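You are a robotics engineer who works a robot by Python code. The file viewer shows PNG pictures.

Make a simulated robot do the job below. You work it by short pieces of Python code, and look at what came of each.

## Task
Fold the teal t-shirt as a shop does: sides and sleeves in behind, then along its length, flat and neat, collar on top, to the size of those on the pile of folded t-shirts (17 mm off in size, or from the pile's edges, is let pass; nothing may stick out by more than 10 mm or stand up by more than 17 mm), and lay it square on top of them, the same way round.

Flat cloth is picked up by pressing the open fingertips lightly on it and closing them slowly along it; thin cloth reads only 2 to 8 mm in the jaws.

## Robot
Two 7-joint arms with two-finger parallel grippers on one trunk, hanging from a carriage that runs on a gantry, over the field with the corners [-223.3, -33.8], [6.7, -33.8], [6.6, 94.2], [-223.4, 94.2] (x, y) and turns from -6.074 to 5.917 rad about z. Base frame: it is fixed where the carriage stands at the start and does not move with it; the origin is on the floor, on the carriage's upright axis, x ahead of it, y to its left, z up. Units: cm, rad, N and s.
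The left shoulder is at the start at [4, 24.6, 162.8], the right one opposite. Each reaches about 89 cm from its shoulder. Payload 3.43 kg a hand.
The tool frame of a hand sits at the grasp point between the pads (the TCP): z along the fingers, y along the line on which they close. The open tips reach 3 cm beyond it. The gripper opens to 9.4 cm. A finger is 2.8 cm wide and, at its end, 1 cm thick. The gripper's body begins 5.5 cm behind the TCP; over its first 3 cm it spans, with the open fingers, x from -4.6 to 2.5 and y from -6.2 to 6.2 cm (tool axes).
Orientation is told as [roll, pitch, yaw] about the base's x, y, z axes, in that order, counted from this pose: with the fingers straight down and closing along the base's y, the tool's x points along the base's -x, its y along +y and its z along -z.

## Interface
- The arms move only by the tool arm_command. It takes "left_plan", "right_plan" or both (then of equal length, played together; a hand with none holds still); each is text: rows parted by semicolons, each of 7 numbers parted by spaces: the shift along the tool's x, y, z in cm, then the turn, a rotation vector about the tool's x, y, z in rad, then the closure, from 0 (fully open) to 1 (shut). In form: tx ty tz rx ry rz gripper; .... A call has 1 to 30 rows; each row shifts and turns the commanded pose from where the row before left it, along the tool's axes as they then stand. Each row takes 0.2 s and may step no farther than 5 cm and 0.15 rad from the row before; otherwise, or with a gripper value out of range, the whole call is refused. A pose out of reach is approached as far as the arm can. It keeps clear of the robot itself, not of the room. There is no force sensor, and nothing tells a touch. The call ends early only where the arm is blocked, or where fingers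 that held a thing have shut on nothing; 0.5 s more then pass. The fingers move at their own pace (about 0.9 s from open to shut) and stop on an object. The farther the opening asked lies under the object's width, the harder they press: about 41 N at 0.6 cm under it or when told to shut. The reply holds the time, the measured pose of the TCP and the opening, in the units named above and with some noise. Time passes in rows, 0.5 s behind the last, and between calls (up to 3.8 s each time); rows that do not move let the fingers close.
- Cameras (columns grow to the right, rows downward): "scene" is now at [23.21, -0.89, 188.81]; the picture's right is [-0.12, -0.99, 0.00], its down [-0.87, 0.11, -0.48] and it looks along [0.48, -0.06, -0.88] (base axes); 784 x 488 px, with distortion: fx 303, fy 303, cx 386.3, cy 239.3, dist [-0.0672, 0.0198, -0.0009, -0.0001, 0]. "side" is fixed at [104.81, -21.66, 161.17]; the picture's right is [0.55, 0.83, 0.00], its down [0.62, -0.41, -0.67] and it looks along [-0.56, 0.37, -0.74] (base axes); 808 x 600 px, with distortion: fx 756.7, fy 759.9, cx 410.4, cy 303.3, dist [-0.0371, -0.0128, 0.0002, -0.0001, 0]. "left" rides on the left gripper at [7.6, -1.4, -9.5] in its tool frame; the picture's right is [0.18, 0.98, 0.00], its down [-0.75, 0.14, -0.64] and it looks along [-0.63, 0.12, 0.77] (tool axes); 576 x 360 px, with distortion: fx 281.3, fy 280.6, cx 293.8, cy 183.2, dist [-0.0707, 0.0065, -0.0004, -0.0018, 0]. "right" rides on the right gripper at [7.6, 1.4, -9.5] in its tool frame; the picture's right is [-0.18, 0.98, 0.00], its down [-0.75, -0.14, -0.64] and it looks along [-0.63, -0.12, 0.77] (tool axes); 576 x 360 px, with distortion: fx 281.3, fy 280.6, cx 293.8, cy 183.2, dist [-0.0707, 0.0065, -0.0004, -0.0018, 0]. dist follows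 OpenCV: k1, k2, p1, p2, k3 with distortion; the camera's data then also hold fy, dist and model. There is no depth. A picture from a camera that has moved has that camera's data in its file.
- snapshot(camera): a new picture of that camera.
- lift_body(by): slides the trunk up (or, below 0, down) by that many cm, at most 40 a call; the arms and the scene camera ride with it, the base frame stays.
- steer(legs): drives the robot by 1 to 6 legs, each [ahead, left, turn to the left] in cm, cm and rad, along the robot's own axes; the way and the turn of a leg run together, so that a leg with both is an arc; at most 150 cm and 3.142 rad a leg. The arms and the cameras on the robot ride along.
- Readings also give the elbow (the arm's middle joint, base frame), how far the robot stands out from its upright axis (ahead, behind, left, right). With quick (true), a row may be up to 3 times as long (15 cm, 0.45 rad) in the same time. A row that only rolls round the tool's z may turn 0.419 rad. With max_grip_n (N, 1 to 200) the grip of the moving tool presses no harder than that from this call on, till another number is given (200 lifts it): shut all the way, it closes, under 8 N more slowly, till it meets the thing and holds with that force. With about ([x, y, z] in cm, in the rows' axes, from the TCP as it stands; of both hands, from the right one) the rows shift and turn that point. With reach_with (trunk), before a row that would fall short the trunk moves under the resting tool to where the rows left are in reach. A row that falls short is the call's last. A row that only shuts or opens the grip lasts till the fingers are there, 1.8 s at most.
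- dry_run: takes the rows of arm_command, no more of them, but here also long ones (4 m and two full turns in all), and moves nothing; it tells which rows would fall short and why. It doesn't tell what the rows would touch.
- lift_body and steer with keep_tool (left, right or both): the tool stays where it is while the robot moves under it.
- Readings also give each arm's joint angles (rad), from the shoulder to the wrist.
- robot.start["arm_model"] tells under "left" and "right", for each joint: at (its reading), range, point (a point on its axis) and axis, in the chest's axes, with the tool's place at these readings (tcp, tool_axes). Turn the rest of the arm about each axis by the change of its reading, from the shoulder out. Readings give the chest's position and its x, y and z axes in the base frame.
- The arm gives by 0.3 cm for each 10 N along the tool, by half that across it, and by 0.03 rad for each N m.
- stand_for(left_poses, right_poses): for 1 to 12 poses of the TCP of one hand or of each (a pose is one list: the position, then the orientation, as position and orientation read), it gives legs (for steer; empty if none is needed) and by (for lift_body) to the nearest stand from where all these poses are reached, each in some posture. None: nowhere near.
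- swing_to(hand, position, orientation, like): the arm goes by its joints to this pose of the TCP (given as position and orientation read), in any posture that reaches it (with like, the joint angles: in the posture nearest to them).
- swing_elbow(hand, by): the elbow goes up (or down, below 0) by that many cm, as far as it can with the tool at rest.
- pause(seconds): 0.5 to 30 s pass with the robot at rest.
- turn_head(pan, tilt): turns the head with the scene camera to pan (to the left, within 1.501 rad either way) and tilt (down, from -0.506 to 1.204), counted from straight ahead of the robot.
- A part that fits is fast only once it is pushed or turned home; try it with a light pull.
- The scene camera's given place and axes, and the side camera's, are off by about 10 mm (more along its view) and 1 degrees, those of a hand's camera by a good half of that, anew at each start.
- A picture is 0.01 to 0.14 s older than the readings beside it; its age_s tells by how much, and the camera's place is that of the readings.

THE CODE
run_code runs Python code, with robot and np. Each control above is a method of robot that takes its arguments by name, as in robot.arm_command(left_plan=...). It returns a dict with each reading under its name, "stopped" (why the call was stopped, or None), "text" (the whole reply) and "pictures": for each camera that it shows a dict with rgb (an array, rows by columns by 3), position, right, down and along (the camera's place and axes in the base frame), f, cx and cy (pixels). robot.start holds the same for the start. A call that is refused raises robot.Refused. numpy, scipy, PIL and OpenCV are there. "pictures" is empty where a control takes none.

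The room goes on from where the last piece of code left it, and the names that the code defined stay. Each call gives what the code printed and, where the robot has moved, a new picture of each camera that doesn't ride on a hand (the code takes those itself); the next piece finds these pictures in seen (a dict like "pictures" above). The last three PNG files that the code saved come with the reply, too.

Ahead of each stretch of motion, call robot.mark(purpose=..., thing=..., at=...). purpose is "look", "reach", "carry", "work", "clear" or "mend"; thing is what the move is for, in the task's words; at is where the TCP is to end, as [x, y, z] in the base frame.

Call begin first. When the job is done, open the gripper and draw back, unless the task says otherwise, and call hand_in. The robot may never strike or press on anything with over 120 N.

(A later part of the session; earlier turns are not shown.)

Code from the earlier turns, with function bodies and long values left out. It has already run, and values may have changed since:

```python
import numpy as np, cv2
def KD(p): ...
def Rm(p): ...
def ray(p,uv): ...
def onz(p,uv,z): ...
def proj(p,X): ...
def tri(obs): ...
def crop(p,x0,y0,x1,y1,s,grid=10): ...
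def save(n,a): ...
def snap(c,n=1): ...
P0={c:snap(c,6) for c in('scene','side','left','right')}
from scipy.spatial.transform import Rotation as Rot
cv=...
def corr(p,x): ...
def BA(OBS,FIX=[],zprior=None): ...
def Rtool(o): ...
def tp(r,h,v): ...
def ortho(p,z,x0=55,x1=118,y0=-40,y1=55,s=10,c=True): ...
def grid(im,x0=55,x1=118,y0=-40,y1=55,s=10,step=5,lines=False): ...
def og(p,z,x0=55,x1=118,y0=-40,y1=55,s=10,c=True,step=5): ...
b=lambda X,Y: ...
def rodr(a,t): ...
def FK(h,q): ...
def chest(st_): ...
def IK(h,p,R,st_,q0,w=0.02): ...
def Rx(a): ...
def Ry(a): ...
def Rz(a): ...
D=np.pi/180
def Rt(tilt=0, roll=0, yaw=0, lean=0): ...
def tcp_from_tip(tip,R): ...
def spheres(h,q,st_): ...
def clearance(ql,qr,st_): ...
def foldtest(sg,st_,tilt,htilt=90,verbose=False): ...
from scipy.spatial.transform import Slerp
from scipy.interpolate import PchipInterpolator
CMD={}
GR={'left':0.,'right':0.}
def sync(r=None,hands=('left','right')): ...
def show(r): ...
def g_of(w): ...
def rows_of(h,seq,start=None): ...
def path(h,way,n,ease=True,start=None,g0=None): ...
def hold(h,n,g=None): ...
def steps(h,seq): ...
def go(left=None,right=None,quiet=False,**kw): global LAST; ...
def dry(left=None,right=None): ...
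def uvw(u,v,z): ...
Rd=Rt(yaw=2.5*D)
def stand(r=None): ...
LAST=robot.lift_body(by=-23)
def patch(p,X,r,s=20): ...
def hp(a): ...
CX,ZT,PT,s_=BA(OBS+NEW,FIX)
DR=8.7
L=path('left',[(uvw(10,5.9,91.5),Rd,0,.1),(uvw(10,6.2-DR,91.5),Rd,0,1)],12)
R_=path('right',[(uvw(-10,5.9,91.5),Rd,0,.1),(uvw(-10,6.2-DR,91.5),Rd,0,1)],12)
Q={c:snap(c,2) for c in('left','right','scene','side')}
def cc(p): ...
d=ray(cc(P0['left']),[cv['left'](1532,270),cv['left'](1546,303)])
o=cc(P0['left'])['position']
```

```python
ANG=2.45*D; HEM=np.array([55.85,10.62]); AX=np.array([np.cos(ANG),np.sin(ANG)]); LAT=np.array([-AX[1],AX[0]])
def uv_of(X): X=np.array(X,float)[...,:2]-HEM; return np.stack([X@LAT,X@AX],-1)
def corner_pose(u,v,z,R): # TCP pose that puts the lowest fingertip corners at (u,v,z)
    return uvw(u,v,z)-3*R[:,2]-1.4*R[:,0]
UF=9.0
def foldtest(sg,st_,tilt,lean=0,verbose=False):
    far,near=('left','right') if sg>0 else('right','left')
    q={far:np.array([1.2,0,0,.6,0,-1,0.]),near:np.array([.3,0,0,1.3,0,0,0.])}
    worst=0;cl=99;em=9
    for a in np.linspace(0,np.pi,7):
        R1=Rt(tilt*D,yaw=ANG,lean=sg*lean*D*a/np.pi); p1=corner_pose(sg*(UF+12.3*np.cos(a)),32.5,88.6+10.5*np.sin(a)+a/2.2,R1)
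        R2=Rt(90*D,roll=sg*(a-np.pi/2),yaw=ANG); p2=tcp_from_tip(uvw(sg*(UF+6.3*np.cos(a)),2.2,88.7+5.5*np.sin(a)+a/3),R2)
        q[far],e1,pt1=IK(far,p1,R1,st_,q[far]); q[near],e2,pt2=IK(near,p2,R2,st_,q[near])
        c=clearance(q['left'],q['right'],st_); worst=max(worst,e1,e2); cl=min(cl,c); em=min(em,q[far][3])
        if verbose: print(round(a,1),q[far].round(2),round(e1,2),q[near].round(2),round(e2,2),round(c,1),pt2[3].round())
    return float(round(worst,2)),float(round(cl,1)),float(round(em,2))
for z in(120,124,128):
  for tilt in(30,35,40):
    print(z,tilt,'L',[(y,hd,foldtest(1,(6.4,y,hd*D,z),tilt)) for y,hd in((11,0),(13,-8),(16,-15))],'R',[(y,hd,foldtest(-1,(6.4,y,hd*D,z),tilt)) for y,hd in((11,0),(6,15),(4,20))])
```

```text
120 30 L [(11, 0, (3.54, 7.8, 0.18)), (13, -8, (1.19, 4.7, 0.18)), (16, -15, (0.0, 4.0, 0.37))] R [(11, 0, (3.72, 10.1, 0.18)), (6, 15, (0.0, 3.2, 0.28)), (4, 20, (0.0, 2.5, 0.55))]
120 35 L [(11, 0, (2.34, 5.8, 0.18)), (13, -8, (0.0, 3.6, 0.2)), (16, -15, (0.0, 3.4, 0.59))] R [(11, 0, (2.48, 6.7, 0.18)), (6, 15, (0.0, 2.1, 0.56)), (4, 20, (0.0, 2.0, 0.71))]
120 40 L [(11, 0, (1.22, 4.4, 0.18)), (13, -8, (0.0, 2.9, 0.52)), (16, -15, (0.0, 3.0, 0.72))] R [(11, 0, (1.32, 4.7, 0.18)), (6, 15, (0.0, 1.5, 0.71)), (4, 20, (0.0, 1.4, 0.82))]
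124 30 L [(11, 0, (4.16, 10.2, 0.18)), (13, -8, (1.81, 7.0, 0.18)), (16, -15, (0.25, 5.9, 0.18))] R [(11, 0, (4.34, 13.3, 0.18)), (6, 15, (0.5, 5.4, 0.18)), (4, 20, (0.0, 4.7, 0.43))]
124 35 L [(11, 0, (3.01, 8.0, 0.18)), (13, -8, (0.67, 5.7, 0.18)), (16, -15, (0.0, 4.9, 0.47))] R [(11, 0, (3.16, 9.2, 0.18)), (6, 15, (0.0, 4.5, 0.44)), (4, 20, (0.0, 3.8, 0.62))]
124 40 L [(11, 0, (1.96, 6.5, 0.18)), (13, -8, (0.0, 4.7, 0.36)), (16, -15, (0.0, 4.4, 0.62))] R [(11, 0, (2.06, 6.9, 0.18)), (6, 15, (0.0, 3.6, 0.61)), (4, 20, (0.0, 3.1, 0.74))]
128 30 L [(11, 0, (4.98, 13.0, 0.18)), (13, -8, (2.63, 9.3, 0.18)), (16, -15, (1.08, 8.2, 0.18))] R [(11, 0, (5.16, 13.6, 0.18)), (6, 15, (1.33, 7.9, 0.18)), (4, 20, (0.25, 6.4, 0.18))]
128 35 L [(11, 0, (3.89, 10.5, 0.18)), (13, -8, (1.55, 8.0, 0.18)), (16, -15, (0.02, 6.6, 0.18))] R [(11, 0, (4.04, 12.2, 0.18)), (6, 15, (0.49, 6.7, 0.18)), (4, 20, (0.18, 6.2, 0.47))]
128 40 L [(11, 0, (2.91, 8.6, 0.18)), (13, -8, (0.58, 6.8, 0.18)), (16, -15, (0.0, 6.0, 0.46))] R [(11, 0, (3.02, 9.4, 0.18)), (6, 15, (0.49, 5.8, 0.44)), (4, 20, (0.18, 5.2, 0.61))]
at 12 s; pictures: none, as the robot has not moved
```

```python
def carry(pose,sa,sb): # pose wanted at stand sb -> the pose to take at stand sa
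    ca,Ra=chest(sa); cb,Rb=chest(sb); M=Ra@Rb.T
    return M@(pose[0]-cb)+ca, M@pose[1]
def simcheck(L,R_,st_=None,every=2,q0=None,verbose=True):
    st_=st_ or stand(); q=q0 or {h:np.array(LAST[h+'_joint angles']) for h in('left','right')}; q=dict(q)
    n=max(len(L or []),len(R_ or [])); out=[]
    for i in range(n):
        e={};pt={}
        for h,S in(('left',L),('right',R_)):
            w=S[min(i,len(S)-1)] if S else CMD[h]
            q[h],e[h],pt[h]=IK(h,w[0],w[1],st_,q[h])
        c=clearance(q['left'],q['right'],st_); out.append(c)
        if verbose and(i%every==0 or i==n-1): print(i,q['left'].round(2),round(e['left'],1),q['right'].round(2),round(e['right'],1),'cl',round(c,1),'elb',pt['left'][3].round(),pt['right'][3].round())
    print('min clearance',round(min(out),1)); return q
SL=(6.3,16,-15*D,124)
RsL=Rt(35*D,yaw=ANG); RhL=Rt(90*D,roll=-90*D,yaw=ANG)
preL=(corner_pose(22.8,32.5,93.0,RsL),RsL); preR=(tcp_from_tip(uvw(15.3,-3.5,88.6),RhL),RhL)
a=carry(preL,stand(),SL); b=carry(preR,stand(),SL); print(a[0],b[0])
up=np.array([0,0,1.])
L=path('left',[(CMD['left'][0]+3*up,Rd,0,.14),((CMD['left'][0]+a[0])/2+4*up,Slerp([0,1],Rot.from_matrix([Rd,a[1]]))(.45).as_matrix(),.3,.5),(a[0],a[1],g_of(3.7),1)],24)
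R_=path('right',[(CMD['right'][0]+3*up,Rd,0,.14),(np.array([54,8,102]),Slerp([0,1],Rot.from_matrix([Rd,b[1]]))(.45).as_matrix(),0,.53),(b[0],b[1],0,1)],24)
print(steps('left',L),steps('right',R_)); simcheck(L,R_); dry(L,R_)
```

```text
[ 79.54029923  49.71351194 112.05046314] [ 45.07579461  31.13901817 104.39      ]
(np.float64(4.32), 0.053) (np.float64(2.8), 0.168)
0 [ 0.4  -0.11 -0.32  1.26  0.27 -1.68  0.11] 0.0 [ 0.43 -0.12 -0.25  1.23 -0.02 -1.67  0.25] 0.0 cl 6.0 elb [ 27.  31. 110.] [ 27.  -9. 111.]
2 [ 0.41 -0.1  -0.33  1.28  0.27 -1.71  0.12] 0.0 [ 0.43 -0.12 -0.25  1.25 -0.02 -1.69  0.25] 0.0 cl 6.0 elb [ 27.  31. 110.] [ 27.  -9. 111.]
4 [ 0.41 -0.1  -0.33  1.32  0.27 -1.74  0.12] 0.0 [ 0.43 -0.12 -0.25  1.28 -0.02 -1.73  0.25] 0.0 cl 6.0 elb [ 27.  31. 110.] [ 27.  -9. 111.]
6 [ 0.41 -0.07 -0.35  1.39  0.29 -1.77  0.14] 0.0 [ 0.39 -0.05 -0.38  1.41 -0.05 -1.72  0.26] 0.0 cl 6.0 elb [ 27.  32. 110.] [ 26. -11. 110.]
8 [ 0.45 -0.01 -0.3   1.45  0.28 -1.78  0.11] 0.0 [ 0.37  0.11 -0.62  1.62 -0.08 -1.69  0.34] 0.0 cl 9.2 elb [ 28.  34. 111.] [ 25. -15. 109.]
10 [ 0.53  0.04 -0.19  1.44  0.26 -1.75  0.05] 0.0 [ 0.49  0.3  -0.99  1.8  -0.11 -1.67  0.52] 0.0 cl 13.6 elb [ 30.  36. 112.] [ 27. -21. 111.]
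12 [ 0.58  0.07 -0.12  1.41  0.25 -1.68  0.01] 0.0 [ 0.79  0.37 -1.46  1.88 -0.18 -1.69  0.79] 0.0 cl 14.4 elb [ 32.  38. 113.] [ 34. -23. 117.]
14 [ 0.63  0.1  -0.06  1.37  0.23 -1.61 -0.01] 0.0 [ 1.06  0.23 -1.85  1.86 -0.26 -1.75  1.01] 0.0 cl 12.8 elb [ 33.  39. 114.] [ 39. -19. 123.]
16 [ 0.67  0.12 -0.01  1.33  0.22 -1.53 -0.02] 0.0 [ 1.19  0.02 -2.07  1.79 -0.32 -1.81  1.1 ] 0.0 cl 11.3 elb [ 34.  39. 115.] [ 41. -12. 126.]
18 [ 0.7   0.13  0.03  1.29  0.21 -1.47 -0.03] 0.0 [ 1.25 -0.16 -2.19  1.69 -0.37 -1.83  1.13] 0.0 cl 10.3 elb [ 35.  40. 116.] [ 41.  -6. 128.]
20 [ 0.71  0.13  0.05  1.26  0.21 -1.41 -0.04] 0.0 [ 1.27 -0.3  -2.28  1.6  -0.4  -1.82  1.13] 0.0 cl 7.7 elb [ 35.  40. 116.] [ 40.  -1. 129.]
22 [ 0.72  0.14  0.07  1.24  0.2  -1.37 -0.04] 0.0 [ 1.03 -0.37 -2.06  1.34 -1.41 -1.98  1.8 ] 0.4 cl 4.9 elb [ 35.  40. 117.] [ 36.   1. 123.]
23 [ 0.72  0.14  0.07  1.23  0.2  -1.35 -0.04] 0.0 [ 1.06 -0.37 -2.07  1.38 -1.38 -1.98  1.75] 1.6 cl 5.4 elb [ 35.  41. 117.] [ 36.   1. 123.]
min clearance 4.9
right hand would fall short: row 24 (row 24: joint 2 at its end (1 is at the shoulder); short by 0.7 cm and 0.035 rad; the last pose is in reach with the trunk moved by -20.0 cm; with reach_with the robot looks for a place from which the rows are in reach)
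at 12 s; pictures: scene, side
```

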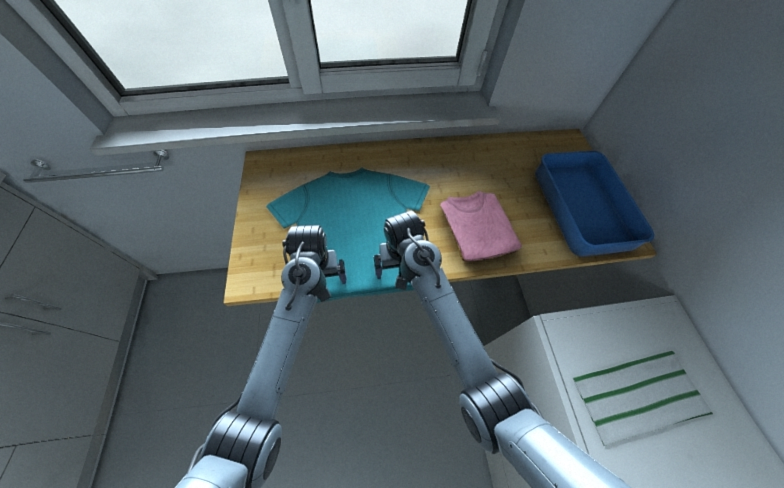

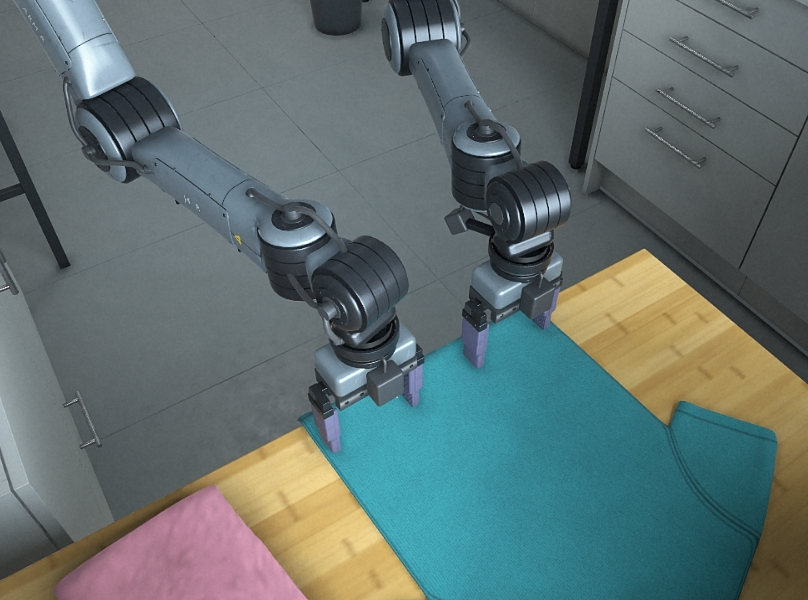

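```python
def Rhem(sg,a,yw):  # level hand at the hem corner, turned with the flap by a about the fold line
    return Rz(ANG)@Rx(sg*a)@Rt(90*D,roll=-sg*90*D,yaw=sg*yw)
def hemtest(sg,st_,yw):
    near='right' if sg>0 else 'left'; q=np.array([.3,-.2,-1.2,1.3,1.2,0,-1.5]); o=[]
    for a,v in[(0,-2),(0,2.2),(np.pi/2,2.2),(np.pi,2.2),(np.pi,-2)]:
        R2=Rhem(sg,a,yw); p2=tcp_from_tip(uvw(sg*(UF+6.3*np.cos(a)),v,88.7+5.5*np.sin(a)+a/3),R2)
        q,e,pt=IK(near,p2,R2,st_,q); print('  ',q.round(2),round(e,2),pt[3].round(),pt[5].round())
for st_ in[SL,(6.3,19,-15*D,124)]:
  for yw in(0,12*D):
    print(st_,yw); hemtest(1,st_,yw)
print(foldtest(1,(6.3,19,-15*D,124),35),foldtest(1,(6.3,19,-17*D,123),35),foldtest(1,(6.3,18,-14*D,123),36))
```

```text
(6.3, 16, -0.2617993877991494, 124) 0
   [ 0.13 -0.19 -1.39  1.34  1.08 -0.08 -1.51] 0.0 [11. -1. 92.] [31. 25. 89.]
   [ 0.2  -0.25 -1.33  1.22  1.02 -0.08 -1.45] 0.0 [14.  0. 93.] [35. 25. 89.]
   [-0.05 -0.2  -0.98  1.64  0.67 -0.07 -0.26] 0.0 [ 6.  0. 91.] [36. 19. 95.]
   [-0.28 -0.31 -0.55  1.67  0.17  0.06  1.16] 0.0 [ 1.  4. 93.] [36. 12. 90.]
   [-0.4  -0.26 -0.59  1.78  0.18  0.08  1.15] 0.0 [-3.  4. 93.] [32. 12. 90.]
(6.3, 16, -0.2617993877991494, 124) 0.20943951023931956
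   [ 0.21 -0.02 -1.41  1.5   0.88 -0.15 -1.43] 0.0 [12. -7. 91.] [32. 20. 89.]
   [ 0.27 -0.07 -1.36  1.39  0.81 -0.15 -1.36] 0.0 [15. -6. 92.] [36. 21. 89.]
   [-0.02 -0.18 -0.98  1.51  0.65  0.22 -0.14] 0.0 [ 7. -1. 91.] [36. 19. 90.]
   [-0.24 -0.37 -0.68  1.55  0.51  0.2   1.18] 0.0 [ 3.  6. 93.] [36. 17. 90.]
   [-0.35 -0.31 -0.74  1.66  0.52  0.22  1.17] 0.0 [-1.  5. 93.] [32. 17. 90.]
(6.3, 19, -0.2617993877991494, 124) 0
   [ 0.15 -0.11 -1.38  1.44  1.07 -0.11 -1.51] 0.0 [11. -1. 91.] [31. 25. 89.]
   [ 0.21 -0.16 -1.32  1.33  1.01 -0.12 -1.45] 0.0 [13.  0. 92.] [35. 25. 89.]
   [-0.03 -0.12 -0.97  1.71  0.67 -0.12 -0.21] 0.0 [ 6.  0. 91.] [36. 19. 95.]
   [-0.26 -0.24 -0.55  1.72  0.18  0.02  1.24] 0.0 [ 1.  5. 92.] [36. 12. 90.]
   [-0.37 -0.18 -0.58  1.82  0.19  0.04  1.23] 0.0 [-3.  4. 92.] [32. 12. 90.]
(6.3, 19, -0.2617993877991494, 124) 0.20943951023931956
   [ 0.22  0.06 -1.4   1.58  0.87 -0.17 -1.41] 0.0 [12. -7. 91.] [32. 20. 89.]
   [ 0.28  0.01 -1.35  1.47  0.8  -0.17 -1.34] 0.0 [14. -6. 92.] [36. 21. 89.]
   [-0.   -0.1  -0.98  1.58  0.65  0.18 -0.1 ] 0.0 [ 7. -0. 91.] [36. 19. 90.]
   [-0.25 -0.33 -0.63  1.62  0.45  0.16  1.19] 0.0 [ 2.  8. 93.] [36. 17. 90.]
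   [-0.36 -0.27 -0.68  1.73  0.47  0.18  1.17] 0.0 [-2.  7. 93.] [32. 17. 90.]
(0.45, 6.5, 0.18) (0.0, 5.7, 0.39) (0.01, 5.7, 0.18)
at 12 s; pictures: none, as the robot has not moved
```

```python
SL=(6.3,18,-16*D,123)
preR=(tcp_from_tip(uvw(15.3,-2.2,88.6),RhL),RhL)
a=carry(preL,stand(),SL); b=carry(preR,stand(),SL); print(a[0],b[0])
L=path('left',[(CMD['left'][0]+2.5*up,Rd,0,.12),((CMD['left'][0]+a[0])/2+3*up,Slerp([0,1],Rot.from_matrix([Rd,a[1]]))(.45).as_matrix(),.3,.45),(a[0],a[1],g_of(3.7),1)],25)
R_=path('right',[(CMD['right'][0]+2.5*up,Rd,0,.12),(np.array([57,3,101]),Rt(40*D,roll=-8*D,yaw=6*D),0,.40),(np.array([51,15,103.5]),Rt(72*D,roll=-43*D,yaw=14*D),0,.7),(b[0],b[1],0,1)],25)
print(steps('left',L),steps('right',R_)); simcheck(L,R_,every=3); dry(L,R_)
```

```text
[ 79.39869414  49.05730045 113.05046314] [ 46.49801721  30.2918658  105.39      ]
(np.float64(4.38), 0.054) (np.float64(3.17), 0.184)
0 [ 0.4  -0.11 -0.32  1.26  0.27 -1.68  0.11] 0.0 [ 0.43 -0.12 -0.25  1.23 -0.02 -1.67  0.25] 0.0 cl 6.0 elb [ 27.  31. 110.] [ 27.  -9. 111.]
3 [ 0.41 -0.1  -0.33  1.29  0.27 -1.72  0.12] 0.0 [ 0.43 -0.12 -0.25  1.26 -0.02 -1.71  0.25] 0.0 cl 6.0 elb [ 27.  31. 110.] [ 27.  -9. 111.]
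6 [ 0.41 -0.06 -0.35  1.39  0.29 -1.75  0.14] 0.0 [ 0.33 -0.06 -0.32  1.49 -0.03 -1.64  0.26] 0.0 cl 7.3 elb [ 27.  32. 110.] [ 24. -11. 109.]
9 [ 0.5   0.02 -0.23  1.44  0.27 -1.75  0.08] 0.0 [ 0.19  0.21 -0.59  1.86  0.04 -1.41  0.38] 0.0 cl 16.9 elb [ 29.  35. 111.] [ 19. -19. 107.]
12 [ 0.59  0.08 -0.12  1.4   0.25 -1.67  0.02] 0.0 [ 0.67  0.51 -1.58  1.95  0.91 -1.21  0.17] 0.0 cl 20.7 elb [ 32.  38. 113.] [ 30. -27. 115.]
15 [ 0.66  0.11 -0.04  1.34  0.23 -1.58 -0.  ] 0.0 [ 0.71  0.25 -1.89  1.79  1.43 -0.9  -0.46] 0.0 cl 17.7 elb [ 34.  39. 115.] [ 32. -19. 114.]
18 [ 0.71  0.13  0.    1.29  0.22 -1.5  -0.01] 0.0 [ 0.52  0.06 -1.77  1.61  1.44 -0.63 -0.97] 0.0 cl 13.4 elb [ 35.  40. 116.] [ 27. -13. 110.]
21 [ 0.72  0.14  0.03  1.26  0.22 -1.43 -0.01] 0.0 [ 0.5  -0.06 -1.81  1.45  1.44 -0.54 -1.18] 0.0 cl 8.8 elb [ 35.  40. 117.] [ 26.  -8. 110.]
24 [ 0.73  0.15  0.04  1.25  0.22 -1.38 -0.01] 0.0 [ 0.51 -0.15 -1.85  1.33  1.43 -0.51 -1.28] 0.0 cl 6.0 elb [ 35.  41. 117.] [ 26.  -6. 110.]
min clearance 6.0
right hand would fall short: row 16, 17, 18, 19, 20, 21, 22, 23, 24, 25 (row 16: joint 3, 5 at its end (1 is at the shoulder); short by 2.8 cm and 0.175 rad; the last pose is in reach with the trunk moved by -15.0 cm; with reach_with the robot looks for a place from which the rows are in reach)
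at 12 s; pictures: scene, side
```

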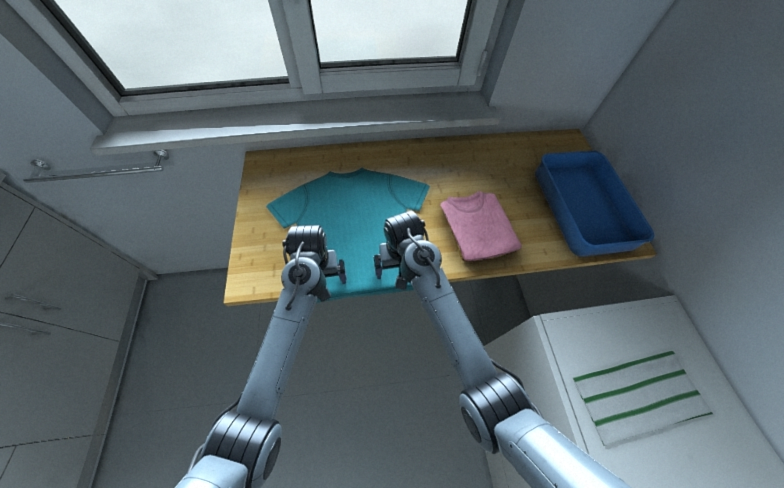

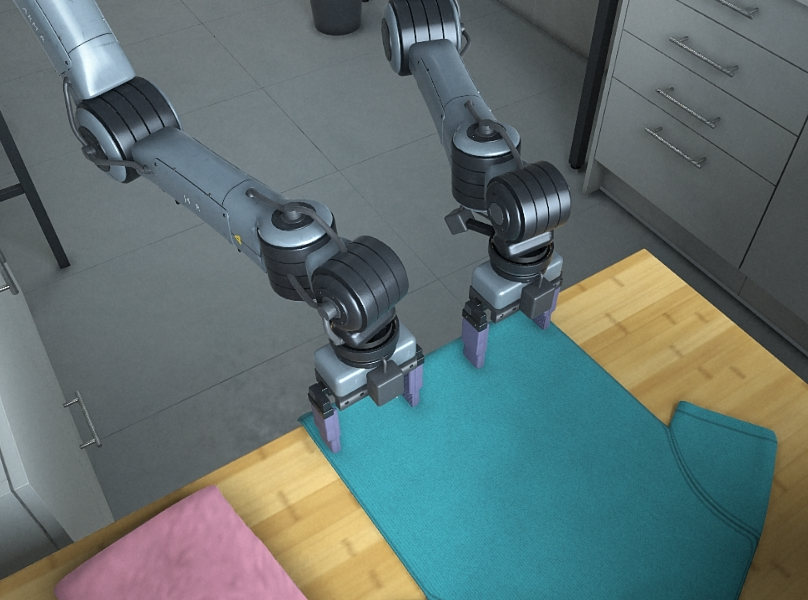

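```python
def FKw(h,q,st_=None):
    c,Rc=chest(st_ or stand()); t,R,_,_=FK(h,q); U,_,Vt=np.linalg.svd(R); return Rc@t+c,Rc@U@Vt
def jpath(h,target,qseed,n,g1,lift=0,st_=None,start=None,qstart=None,qfix=None):
    st_=st_ or stand(); p0,R0_=start or CMD[h]; q0=np.array(LAST[h+'_joint angles']) if qstart is None else qstart
    q1,e,_=IK(h,target[0],target[1],st_,np.array(qseed,float)); 
    if e>.05: print('IK err',e)
    A=FKw(h,q0,st_); B=FKw(h,q1,st_); out=[]
    d0=p0-A[0]; d1=target[0]-B[0]; r0=Rot.from_matrix(R0_@A[1].T).as_rotvec(); r1=Rot.from_matrix(target[1]@B[1].T).as_rotvec()
    for i in range(1,n+1):
        t=i/n; s=t-.55*np.sin(2*np.pi*t)/(2*np.pi); p,R=FKw(h,q0+(q1-q0)*s,st_)
        p=p+d0*(1-s)+d1*s+up*lift*(min(1,t/.2)*(1-s)); R=Rot.from_rotvec(r0*(1-s)+r1*s).as_matrix()@R
        out.append((p,R,GR[h]+(g1-GR[h])*s))
    return out,q1
def lowest(seq,w=9.4):
    o=[]
    for p,R,g in seq:
        hw=(1-g)*4.7+1
        pts=np.array([(x,y,3) for x in(-1.4,1.4) for y in(-hw,hw)]+[(x,y,-5.5) for x in(-4.6,2.5) for y in(-6.2,6.2)]+[(9.8,y,-8.5) for y in(-3,3)])@R.T+p
        k=pts[:,0]>57.5; o.append(round(float(pts[k,2].min()),1) if k.any() else None)
    return o
R_,q1=jpath('right',b,[.16,-.14,-1.38,1.38,1.05,-.1,-1.5],25,0,lift=4); print(q1.round(2))
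print(steps('right',R_)); print(np.array([w[0] for w in R_])[::3].round()); print(lowest(R_)); print(lowest(L)); simcheck(L,R_,every=4); dry(L,R_)
```

```text
[ 0.14 -0.14 -1.4   1.43  1.07 -0.11 -1.53]
(np.float64(2.42), 0.151)
[[ 62.   2.  92.]
 [ 63.   4.  94.]
 [ 64.   8.  94.]
 [ 64.  13.  95.]
 [ 62.  20.  96.]
 [ 58.  25.  99.]
 [ 53.  28. 102.]
 [ 49.  30. 104.]
 [ 46.  30. 105.]]
[89.1, 89.8, 90.3, 90.8, 91.2, 90.9, 90.6, 90.3, 90.0, 89.9, 89.9, 90.0, 90.4, 90.9, 91.6, 101.6, 103.3, 104.8, 106.2, None, None, None, None, None, None]
[88.8, 89.2, 89.6, 90.2, 90.9, 91.9, 93.2, 94.9, 96.9, 99.0, 100.9, 102.3, 103.6, 104.8, 105.9, 106.8, 107.6, 108.3, 108.8, 109.1, 109.4, 109.5, 109.7, 109.7, 109.8]
0 [ 0.4  -0.11 -0.32  1.26  0.27 -1.68  0.11] 0.0 [ 0.42 -0.12 -0.26  1.24 -0.03 -1.65  0.24] 0.0 cl 5.4 elb [ 27.  31. 110.] [ 27.  -9. 110.]
4 [ 0.41 -0.1  -0.33  1.31  0.27 -1.74  0.12] 0.0 [ 0.4  -0.11 -0.36  1.33 -0.08 -1.57  0.2 ] 0.0 cl 1.9 elb [ 27.  31. 110.] [ 26.  -9. 110.]
8 [ 0.46 -0.01 -0.29  1.44  0.28 -1.76  0.11] 0.0 [ 0.41 -0.01 -0.65  1.37 -0.09 -1.3   0.17] 0.0 cl 5.4 elb [ 28.  34. 111.] [ 26. -11. 110.]
12 [ 0.59  0.08 -0.12  1.4   0.25 -1.67  0.02] 0.0 [ 0.61  0.13 -1.28  1.42  0.24 -1.07  0.08] 0.0 cl 11.7 elb [ 32.  38. 113.] [ 31. -15. 113.]
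16 [ 0.68  0.12 -0.03  1.32  0.23 -1.55 -0.01] 0.0 [ 0.92 -0.   -1.99  1.4   0.86 -1.12 -0.16] 0.0 cl 10.2 elb [ 34.  40. 116.] [ 37. -11. 118.]
20 [ 0.72  0.14  0.02  1.27  0.22 -1.45 -0.01] 0.0 [ 0.8  -0.17 -2.12  1.29  1.44 -0.96 -0.86] 0.0 cl 8.6 elb [ 35.  40. 117.] [ 33.  -5. 116.]
24 [ 0.73  0.15  0.04  1.25  0.22 -1.38 -0.01] 0.0 [ 0.52 -0.15 -1.87  1.33  1.44 -0.52 -1.27] 0.0 cl 6.0 elb [ 35.  41. 117.] [ 26.  -6. 111.]
min clearance 1.0
right hand would fall short: row 22, 23, 24, 25 (row 22: joint 3, 5 at its end (1 is at the shoulder); short by 1.3 cm and 0.052 rad; the last pose is in reach with the trunk moved by -20.0 cm; with reach_with the robot looks for a place from which the rows are in reach)
at 12 s; pictures: scene, side
```

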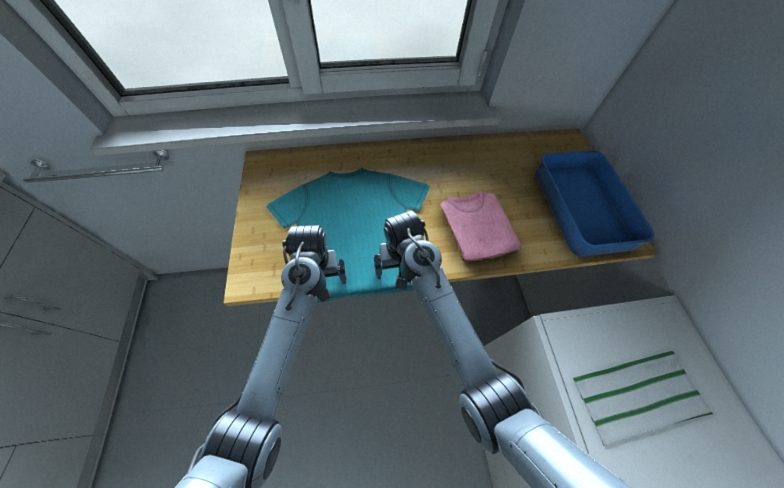

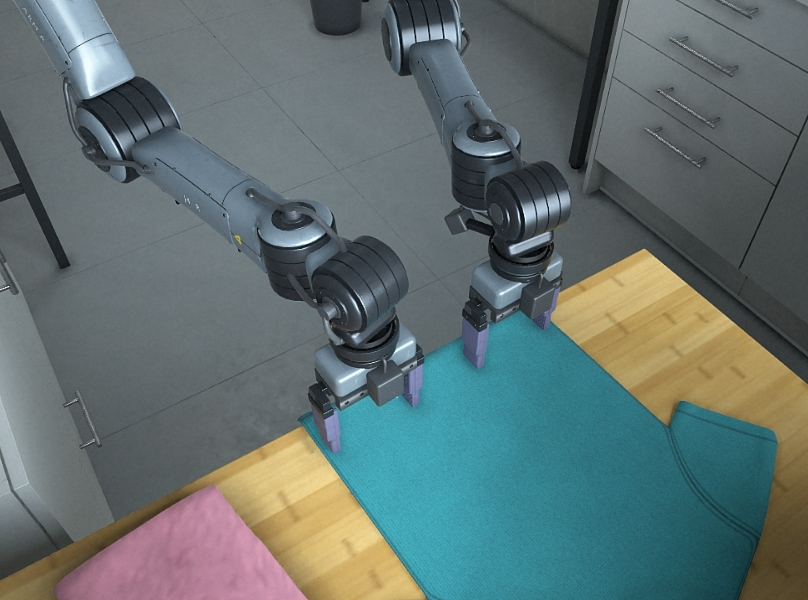

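```python
L=path('left',[(CMD['left'][0]+2.5*up,Rd,0,.12),((CMD['left'][0]+a[0])/2+3*up,Slerp([0,1],Rot.from_matrix([Rd,a[1]]))(.45).as_matrix(),.3,.45),(a[0],a[1],g_of(3.7),1)],30)
for yw1,yw2 in((18,30),(25,38),(10,25)):
    R_=path('right',[(CMD['right'][0]+2.5*up,Rd,0,.10),(np.array([58,3,100]),Rt(42*D,roll=-15*D,yaw=yw1*D),0,.38),(np.array([52,13,104]),Rt(82*D,roll=-48*D,yaw=yw2*D),0,.68),(b[0],b[1],0,1)],30)
    print(steps('left',L),steps('right',R_)); simcheck(L,R_,every=5); dry(L,R_); print(lowest(R_))
```

```text
(np.float64(3.67), 0.046) (np.float64(2.38), 0.168)
0 [ 0.4  -0.11 -0.32  1.26  0.27 -1.68  0.11] 0.0 [ 0.43 -0.12 -0.25  1.23 -0.02 -1.67  0.25] 0.0 cl 6.0 elb [ 27.  31. 110.] [ 27.  -9. 111.]
5 [ 0.41 -0.1  -0.33  1.31  0.27 -1.74  0.12] 0.0 [ 0.4  -0.11 -0.26  1.33 -0.03 -1.7   0.24] 0.0 cl 6.0 elb [ 27.  31. 110.] [ 27.  -9. 110.]
10 [ 0.46 -0.   -0.28  1.44  0.28 -1.76  0.1 ] 0.0 [ 0.14  0.07 -0.38  1.79 -0.15 -1.37  0.13] 0.0 cl 14.8 elb [ 28.  35. 111.] [ 18. -15. 107.]
15 [ 0.6   0.08 -0.11  1.39  0.25 -1.67  0.02] 0.0 [ 0.03  0.39 -0.82  1.99  0.36 -0.67 -0.36] 0.0 cl 23.2 elb [ 32.  38. 114.] [ 13. -24. 108.]
20 [ 0.69  0.12 -0.02  1.32  0.23 -1.54 -0.01] 0.0 [ 0.04  0.25 -1.09  1.86  0.65 -0.27 -1.01] 0.0 cl 18.5 elb [ 34.  40. 116.] [ 13. -19. 106.]
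25 [ 0.72  0.14  0.02  1.27  0.22 -1.44 -0.01] 0.0 [ 0.05 -0.02 -1.25  1.63  0.9  -0.13 -1.46] 0.0 cl 10.1 elb [ 35.  40. 117.] [ 13. -10. 106.]
29 [ 0.73  0.15  0.04  1.25  0.22 -1.38 -0.01] 0.0 [ 0.07 -0.15 -1.3   1.45  0.99 -0.04 -1.6 ] 0.0 cl 6.0 elb [ 35.  41. 117.] [ 13.  -6. 107.]
min clearance 6.0
every row is in reach
[88.9, 89.3, 89.7, 90.2, 90.8, 91.3, 91.9, 92.6, 93.3, 94.0, 94.7, 97.0, 97.9, 100.0, 101.7, 103.3, 104.8, 106.2, None, None, None, None, None, None, None, None, None, None, None, None]
(np.float64(3.67), 0.046) (np.float64(2.38), 0.17)
0 [ 0.4  -0.11 -0.32  1.26  0.27 -1.68  0.11] 0.0 [ 0.43 -0.12 -0.25  1.23 -0.02 -1.67  0.25] 0.0 cl 6.0 elb [ 27.  31. 110.] [ 27.  -9. 111.]
5 [ 0.41 -0.1  -0.33  1.31  0.27 -1.74  0.12] 0.0 [ 0.4  -0.11 -0.25  1.33 -0.04 -1.7   0.23] 0.0 cl 6.0 elb [ 27.  31. 110.] [ 26.  -9. 110.]
10 [ 0.46 -0.   -0.28  1.44  0.28 -1.76  0.1 ] 0.0 [ 0.11 -0.01 -0.27  1.79 -0.24 -1.36  0.02] 0.0 cl 15.3 elb [ 28.  35. 111.] [ 17. -12. 106.]
15 [ 0.6   0.08 -0.11  1.39  0.25 -1.67  0.02] 0.0 [-0.13  0.21 -0.48  2.   -0.07 -0.62 -0.44] 0.0 cl 24.2 elb [ 32.  38. 114.] [  9. -19. 106.]
20 [ 0.69  0.12 -0.02  1.32  0.23 -1.54 -0.01] 0.0 [-0.18  0.12 -0.76  1.9   0.23 -0.23 -1.14] 0.0 cl 19.2 elb [ 34.  40. 116.] [  7. -16. 106.]
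25 [ 0.72  0.14  0.02  1.27  0.22 -1.44 -0.01] 0.0 [-0.18 -0.11 -0.97  1.68  0.57 -0.02 -1.65] 0.0 cl 10.3 elb [ 35.  40. 117.] [  6.  -7. 107.]
29 [ 0.73  0.15  0.04  1.25  0.22 -1.38 -0.01] 0.0 [-0.16 -0.24 -1.04  1.5   0.7   0.12 -1.81] 0.0 cl 6.0 elb [ 35.  41. 117.] [  7.  -3. 108.]
min clearance 6.0
every row is in reach
[88.9, 89.3, 89.7, 90.2, 90.8, 91.3, 91.9, 92.6, 93.3, 94.1, 95.7, 97.0, 98.4, 100.0, 101.7, 103.3, 104.8, 106.1, None, None, None, None, None, None, None, None, None, None, None, None]
(np.float64(3.67), 0.046) (np.float64(2.38), 0.173)
0 [ 0.4  -0.11 -0.32  1.26  0.27 -1.68  0.11] 0.0 [ 0.43 -0.12 -0.25  1.23 -0.02 -1.67  0.25] 0.0 cl 6.0 elb [ 27.  31. 110.] [ 27.  -9. 111.]
5 [ 0.41 -0.1  -0.33  1.31  0.27 -1.74  0.12] 0.0 [ 0.41 -0.11 -0.26  1.33 -0.03 -1.71  0.24] 0.0 cl 6.0 elb [ 27.  31. 110.] [ 27.  -9. 110.]
10 [ 0.46 -0.   -0.28  1.44  0.28 -1.76  0.1 ] 0.0 [ 0.19  0.14 -0.5   1.78 -0.05 -1.39  0.26] 0.0 cl 14.3 elb [ 28.  35. 111.] [ 19. -17. 107.]
15 [ 0.6   0.08 -0.11  1.39  0.25 -1.67  0.02] 0.0 [ 0.29  0.49 -1.2   1.96  0.74 -0.77 -0.26] 0.0 cl 22.4 elb [ 32.  38. 114.] [ 20. -27. 110.]
20 [ 0.69  0.12 -0.02  1.32  0.23 -1.54 -0.01] 0.0 [ 0.31  0.3  -1.44  1.8   1.   -0.38 -0.87] 0.0 cl 18.1 elb [ 34.  40. 116.] [ 21. -21. 108.]
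25 [ 0.72  0.14  0.02  1.27  0.22 -1.44 -0.01] 0.0 [ 0.3   0.02 -1.54  1.56  1.18 -0.31 -1.29] 0.0 cl 10.0 elb [ 35.  40. 117.] [ 21. -11. 107.]
29 [ 0.73  0.15  0.04  1.25  0.22 -1.38 -0.01] 0.0 [ 0.3  -0.12 -1.58  1.39  1.23 -0.26 -1.42] 0.0 cl 6.0 elb [ 35.  41. 117.] [ 20.  -6. 108.]
min clearance 6.0
every row is in reach
[88.9, 89.3, 89.7, 90.2, 90.8, 91.3, 91.9, 92.5, 93.2, 93.9, 94.7, 97.1, 97.9, 100.0, 101.6, 103.3, 104.8, 106.1, None, None, None, None, None, None, None, None, None, None, None, None]
at 12 s; pictures: scene, side
```

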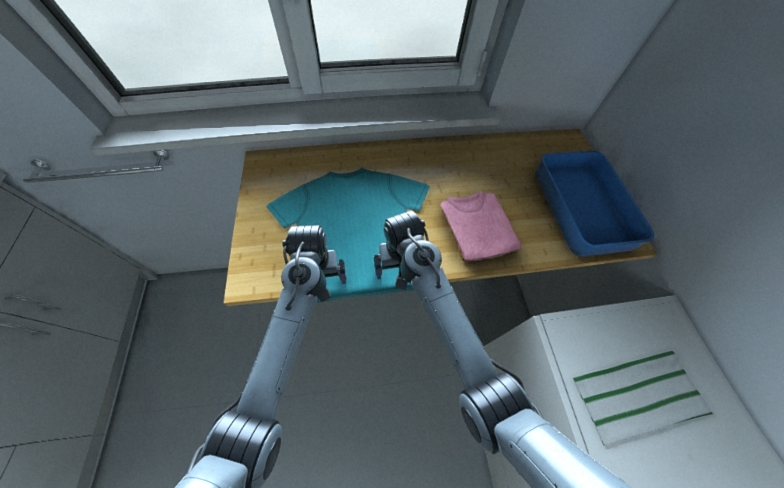

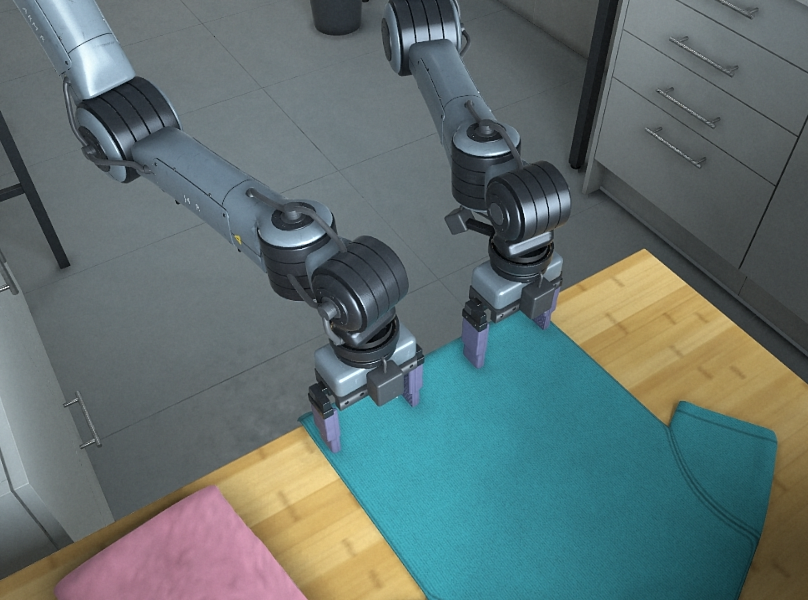

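```python
def path(h,way,n,ease=.5,start=None,g0=None):
    p0,R0_=start or CMD[h]; P=[p0]+[np.array(w[0],float) for w in way]; Rs=[R0_]+[w[1] for w in way]; G=[GR[h] if g0 is None else g0]+[w[2] for w in way]
    if all(len(w)>3 for w in way): s=np.r_[0,[w[3] for w in way]]
    else:
        s=np.r_[0,np.cumsum([max(np.linalg.norm(P[i+1]-P[i])/4,Rot.from_matrix(Rs[i].T@Rs[i+1]).magnitude()/.12,1e-3) for i in range(len(way))])]; s=s/s[-1]
    t=np.arange(1,n+1)/n; t=np.clip(t-ease*np.sin(2*np.pi*t)/(2*np.pi),0,1)
    return list(zip(PchipInterpolator(s,np.array(P))(t),Slerp(s,Rot.from_matrix(np.array(Rs)))(t).as_matrix(),np.interp(t,s,G)))
def leg_to(sb,sa=None):
    sa=sa or stand(); th=sb[2]-sa[2]; d=Rz(-sa[2]-th/2)[:2,:2]@np.array([sb[0]-sa[0],sb[1]-sa[1]])/np.sinc(th/2/np.pi)
    return [float(d[0]),float(d[1]),float(th)]
def ride(r):
    """after a base move: the commanded poses ride with the chest"""
    global LAST
    LAST=r; sync(); show(r)
L=path('left',[(CMD['left'][0]+2.5*up,Rd,0,.12),((CMD['left'][0]+a[0])/2+3*up,Slerp([0,1],Rot.from_matrix([Rd,a[1]]))(.45).as_matrix(),.3,.45),(a[0],a[1],g_of(3.7),1)],26)
R_=path('right',[(CMD['right'][0]+2.5*up,Rd,0,.08),(np.array([58,3,100]),Rt(42*D,roll=-15*D,yaw=18*D),0,.38),(np.array([52,13,104]),Rt(82*D,roll=-48*D,yaw=30*D),0,.70),(b[0],b[1],0,1)],26,ease=.1)
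print(steps('left',L),steps('right',R_),leg_to(SL))
assert steps('right',R_)[1]<.15
robot.mark(purpose='reach',thing='teal t-shirt, left sleeve and hem corner',at=[float(x) for x in preL[0]])
r=go(L,R_)
if not r['stopped']:
    ride(robot.steer(legs=[leg_to(SL)]))
    P4={c:snap(c,3) for c in('scene','side','left','right')}
    print(tp(LAST,'right',(0,0,3)),tp(LAST,'left',(1.4,0,3)))
```

```text
(np.float64(4.03), 0.051) (np.float64(2.49), 0.13) [-1.2388717322067602, 6.937081548240696, -0.2762526893190441]
t 18.3 stopped None base [6.27, 11.41, -0.007] chest [6.46, 11.0, 139.82]
  left [79.37, 49.04, 113.06] [-0.002, -0.609, 0.318] w 3.59 q [0.731, 0.148, 0.04, 1.246, 0.213, -1.382, -0.003] elb [35.2, 40.7, 117.0]
  right [46.31, 30.22, 105.31] [-1.574, 0.0, 1.892] w 9.41 q [0.122, -0.136, -1.374, 1.436, 1.051, -0.089, -1.543] elb [15.1, -6.0, 107.0]
  err left [-0.03 -0.02  0.01] 0.003
  err right [-0.19 -0.07 -0.08] 0.004
t 19.9 stopped None base [6.33, 18.17, -0.279] chest [6.3, 18.05, 139.82]
  left [86.76, 35.06, 113.07] [-0.002, -0.609, 0.045] w 3.59 q [0.73, 0.148, 0.04, 1.246, 0.213, -1.382, -0.003] elb [42.0, 38.9, 117.0]
  right [49.88, 25.8, 105.32] [-1.573, -0.002, 1.62] w 9.41 q [0.122, -0.134, -1.374, 1.438, 1.049, -0.091, -1.545] elb [10.0, -0.7, 107.0]
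[ 52.87636261  25.9475379  105.326611  ] [ 87.32752556  35.07954983 109.80847696]
at 20 s; pictures: scene, side
```

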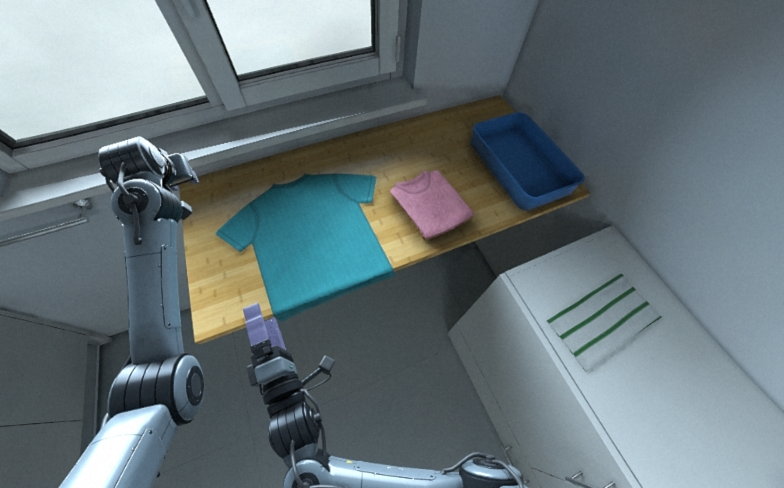

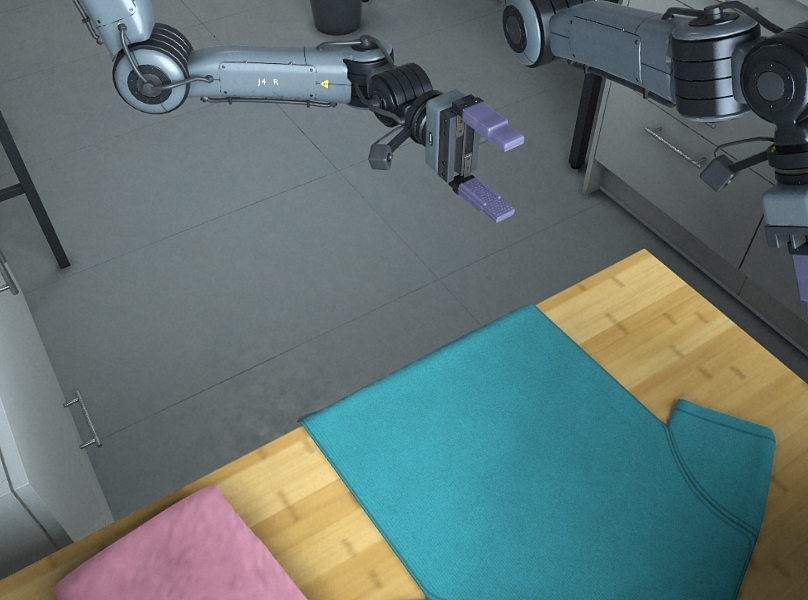

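```python
ride(robot.lift_body(by=-16.8))
Q={c:snap(c,3) for c in('scene','side','left','right')}
save('a.png',cv2.resize(np.hstack([Q['left']['rgb'],Q['right']['rgb']]),None,fx=1.5,fy=1.5))
save('b.png',np.hstack([og(P4['scene'],88.65,52,104,-18,42,15),og(Q['left'],88.65,52,104,10,42,15)]))
```

```text
t 22.5 stopped None base [6.33, 18.19, -0.279] chest [6.3, 18.07, 123.09]
  left [86.75, 35.03, 96.33] [-0.002, -0.609, 0.045] w 3.59 q [0.73, 0.148, 0.04, 1.246, 0.213, -1.382, -0.005] elb [42.0, 38.9, 100.2]
  right [49.87, 25.82, 88.6] [-1.574, -0.002, 1.62] w 9.41 q [0.124, -0.134, -1.375, 1.438, 1.051, -0.091, -1.543] elb [10.0, -0.7, 90.3]
at 22 s; pictures: scene, side, a.png, b.png
```

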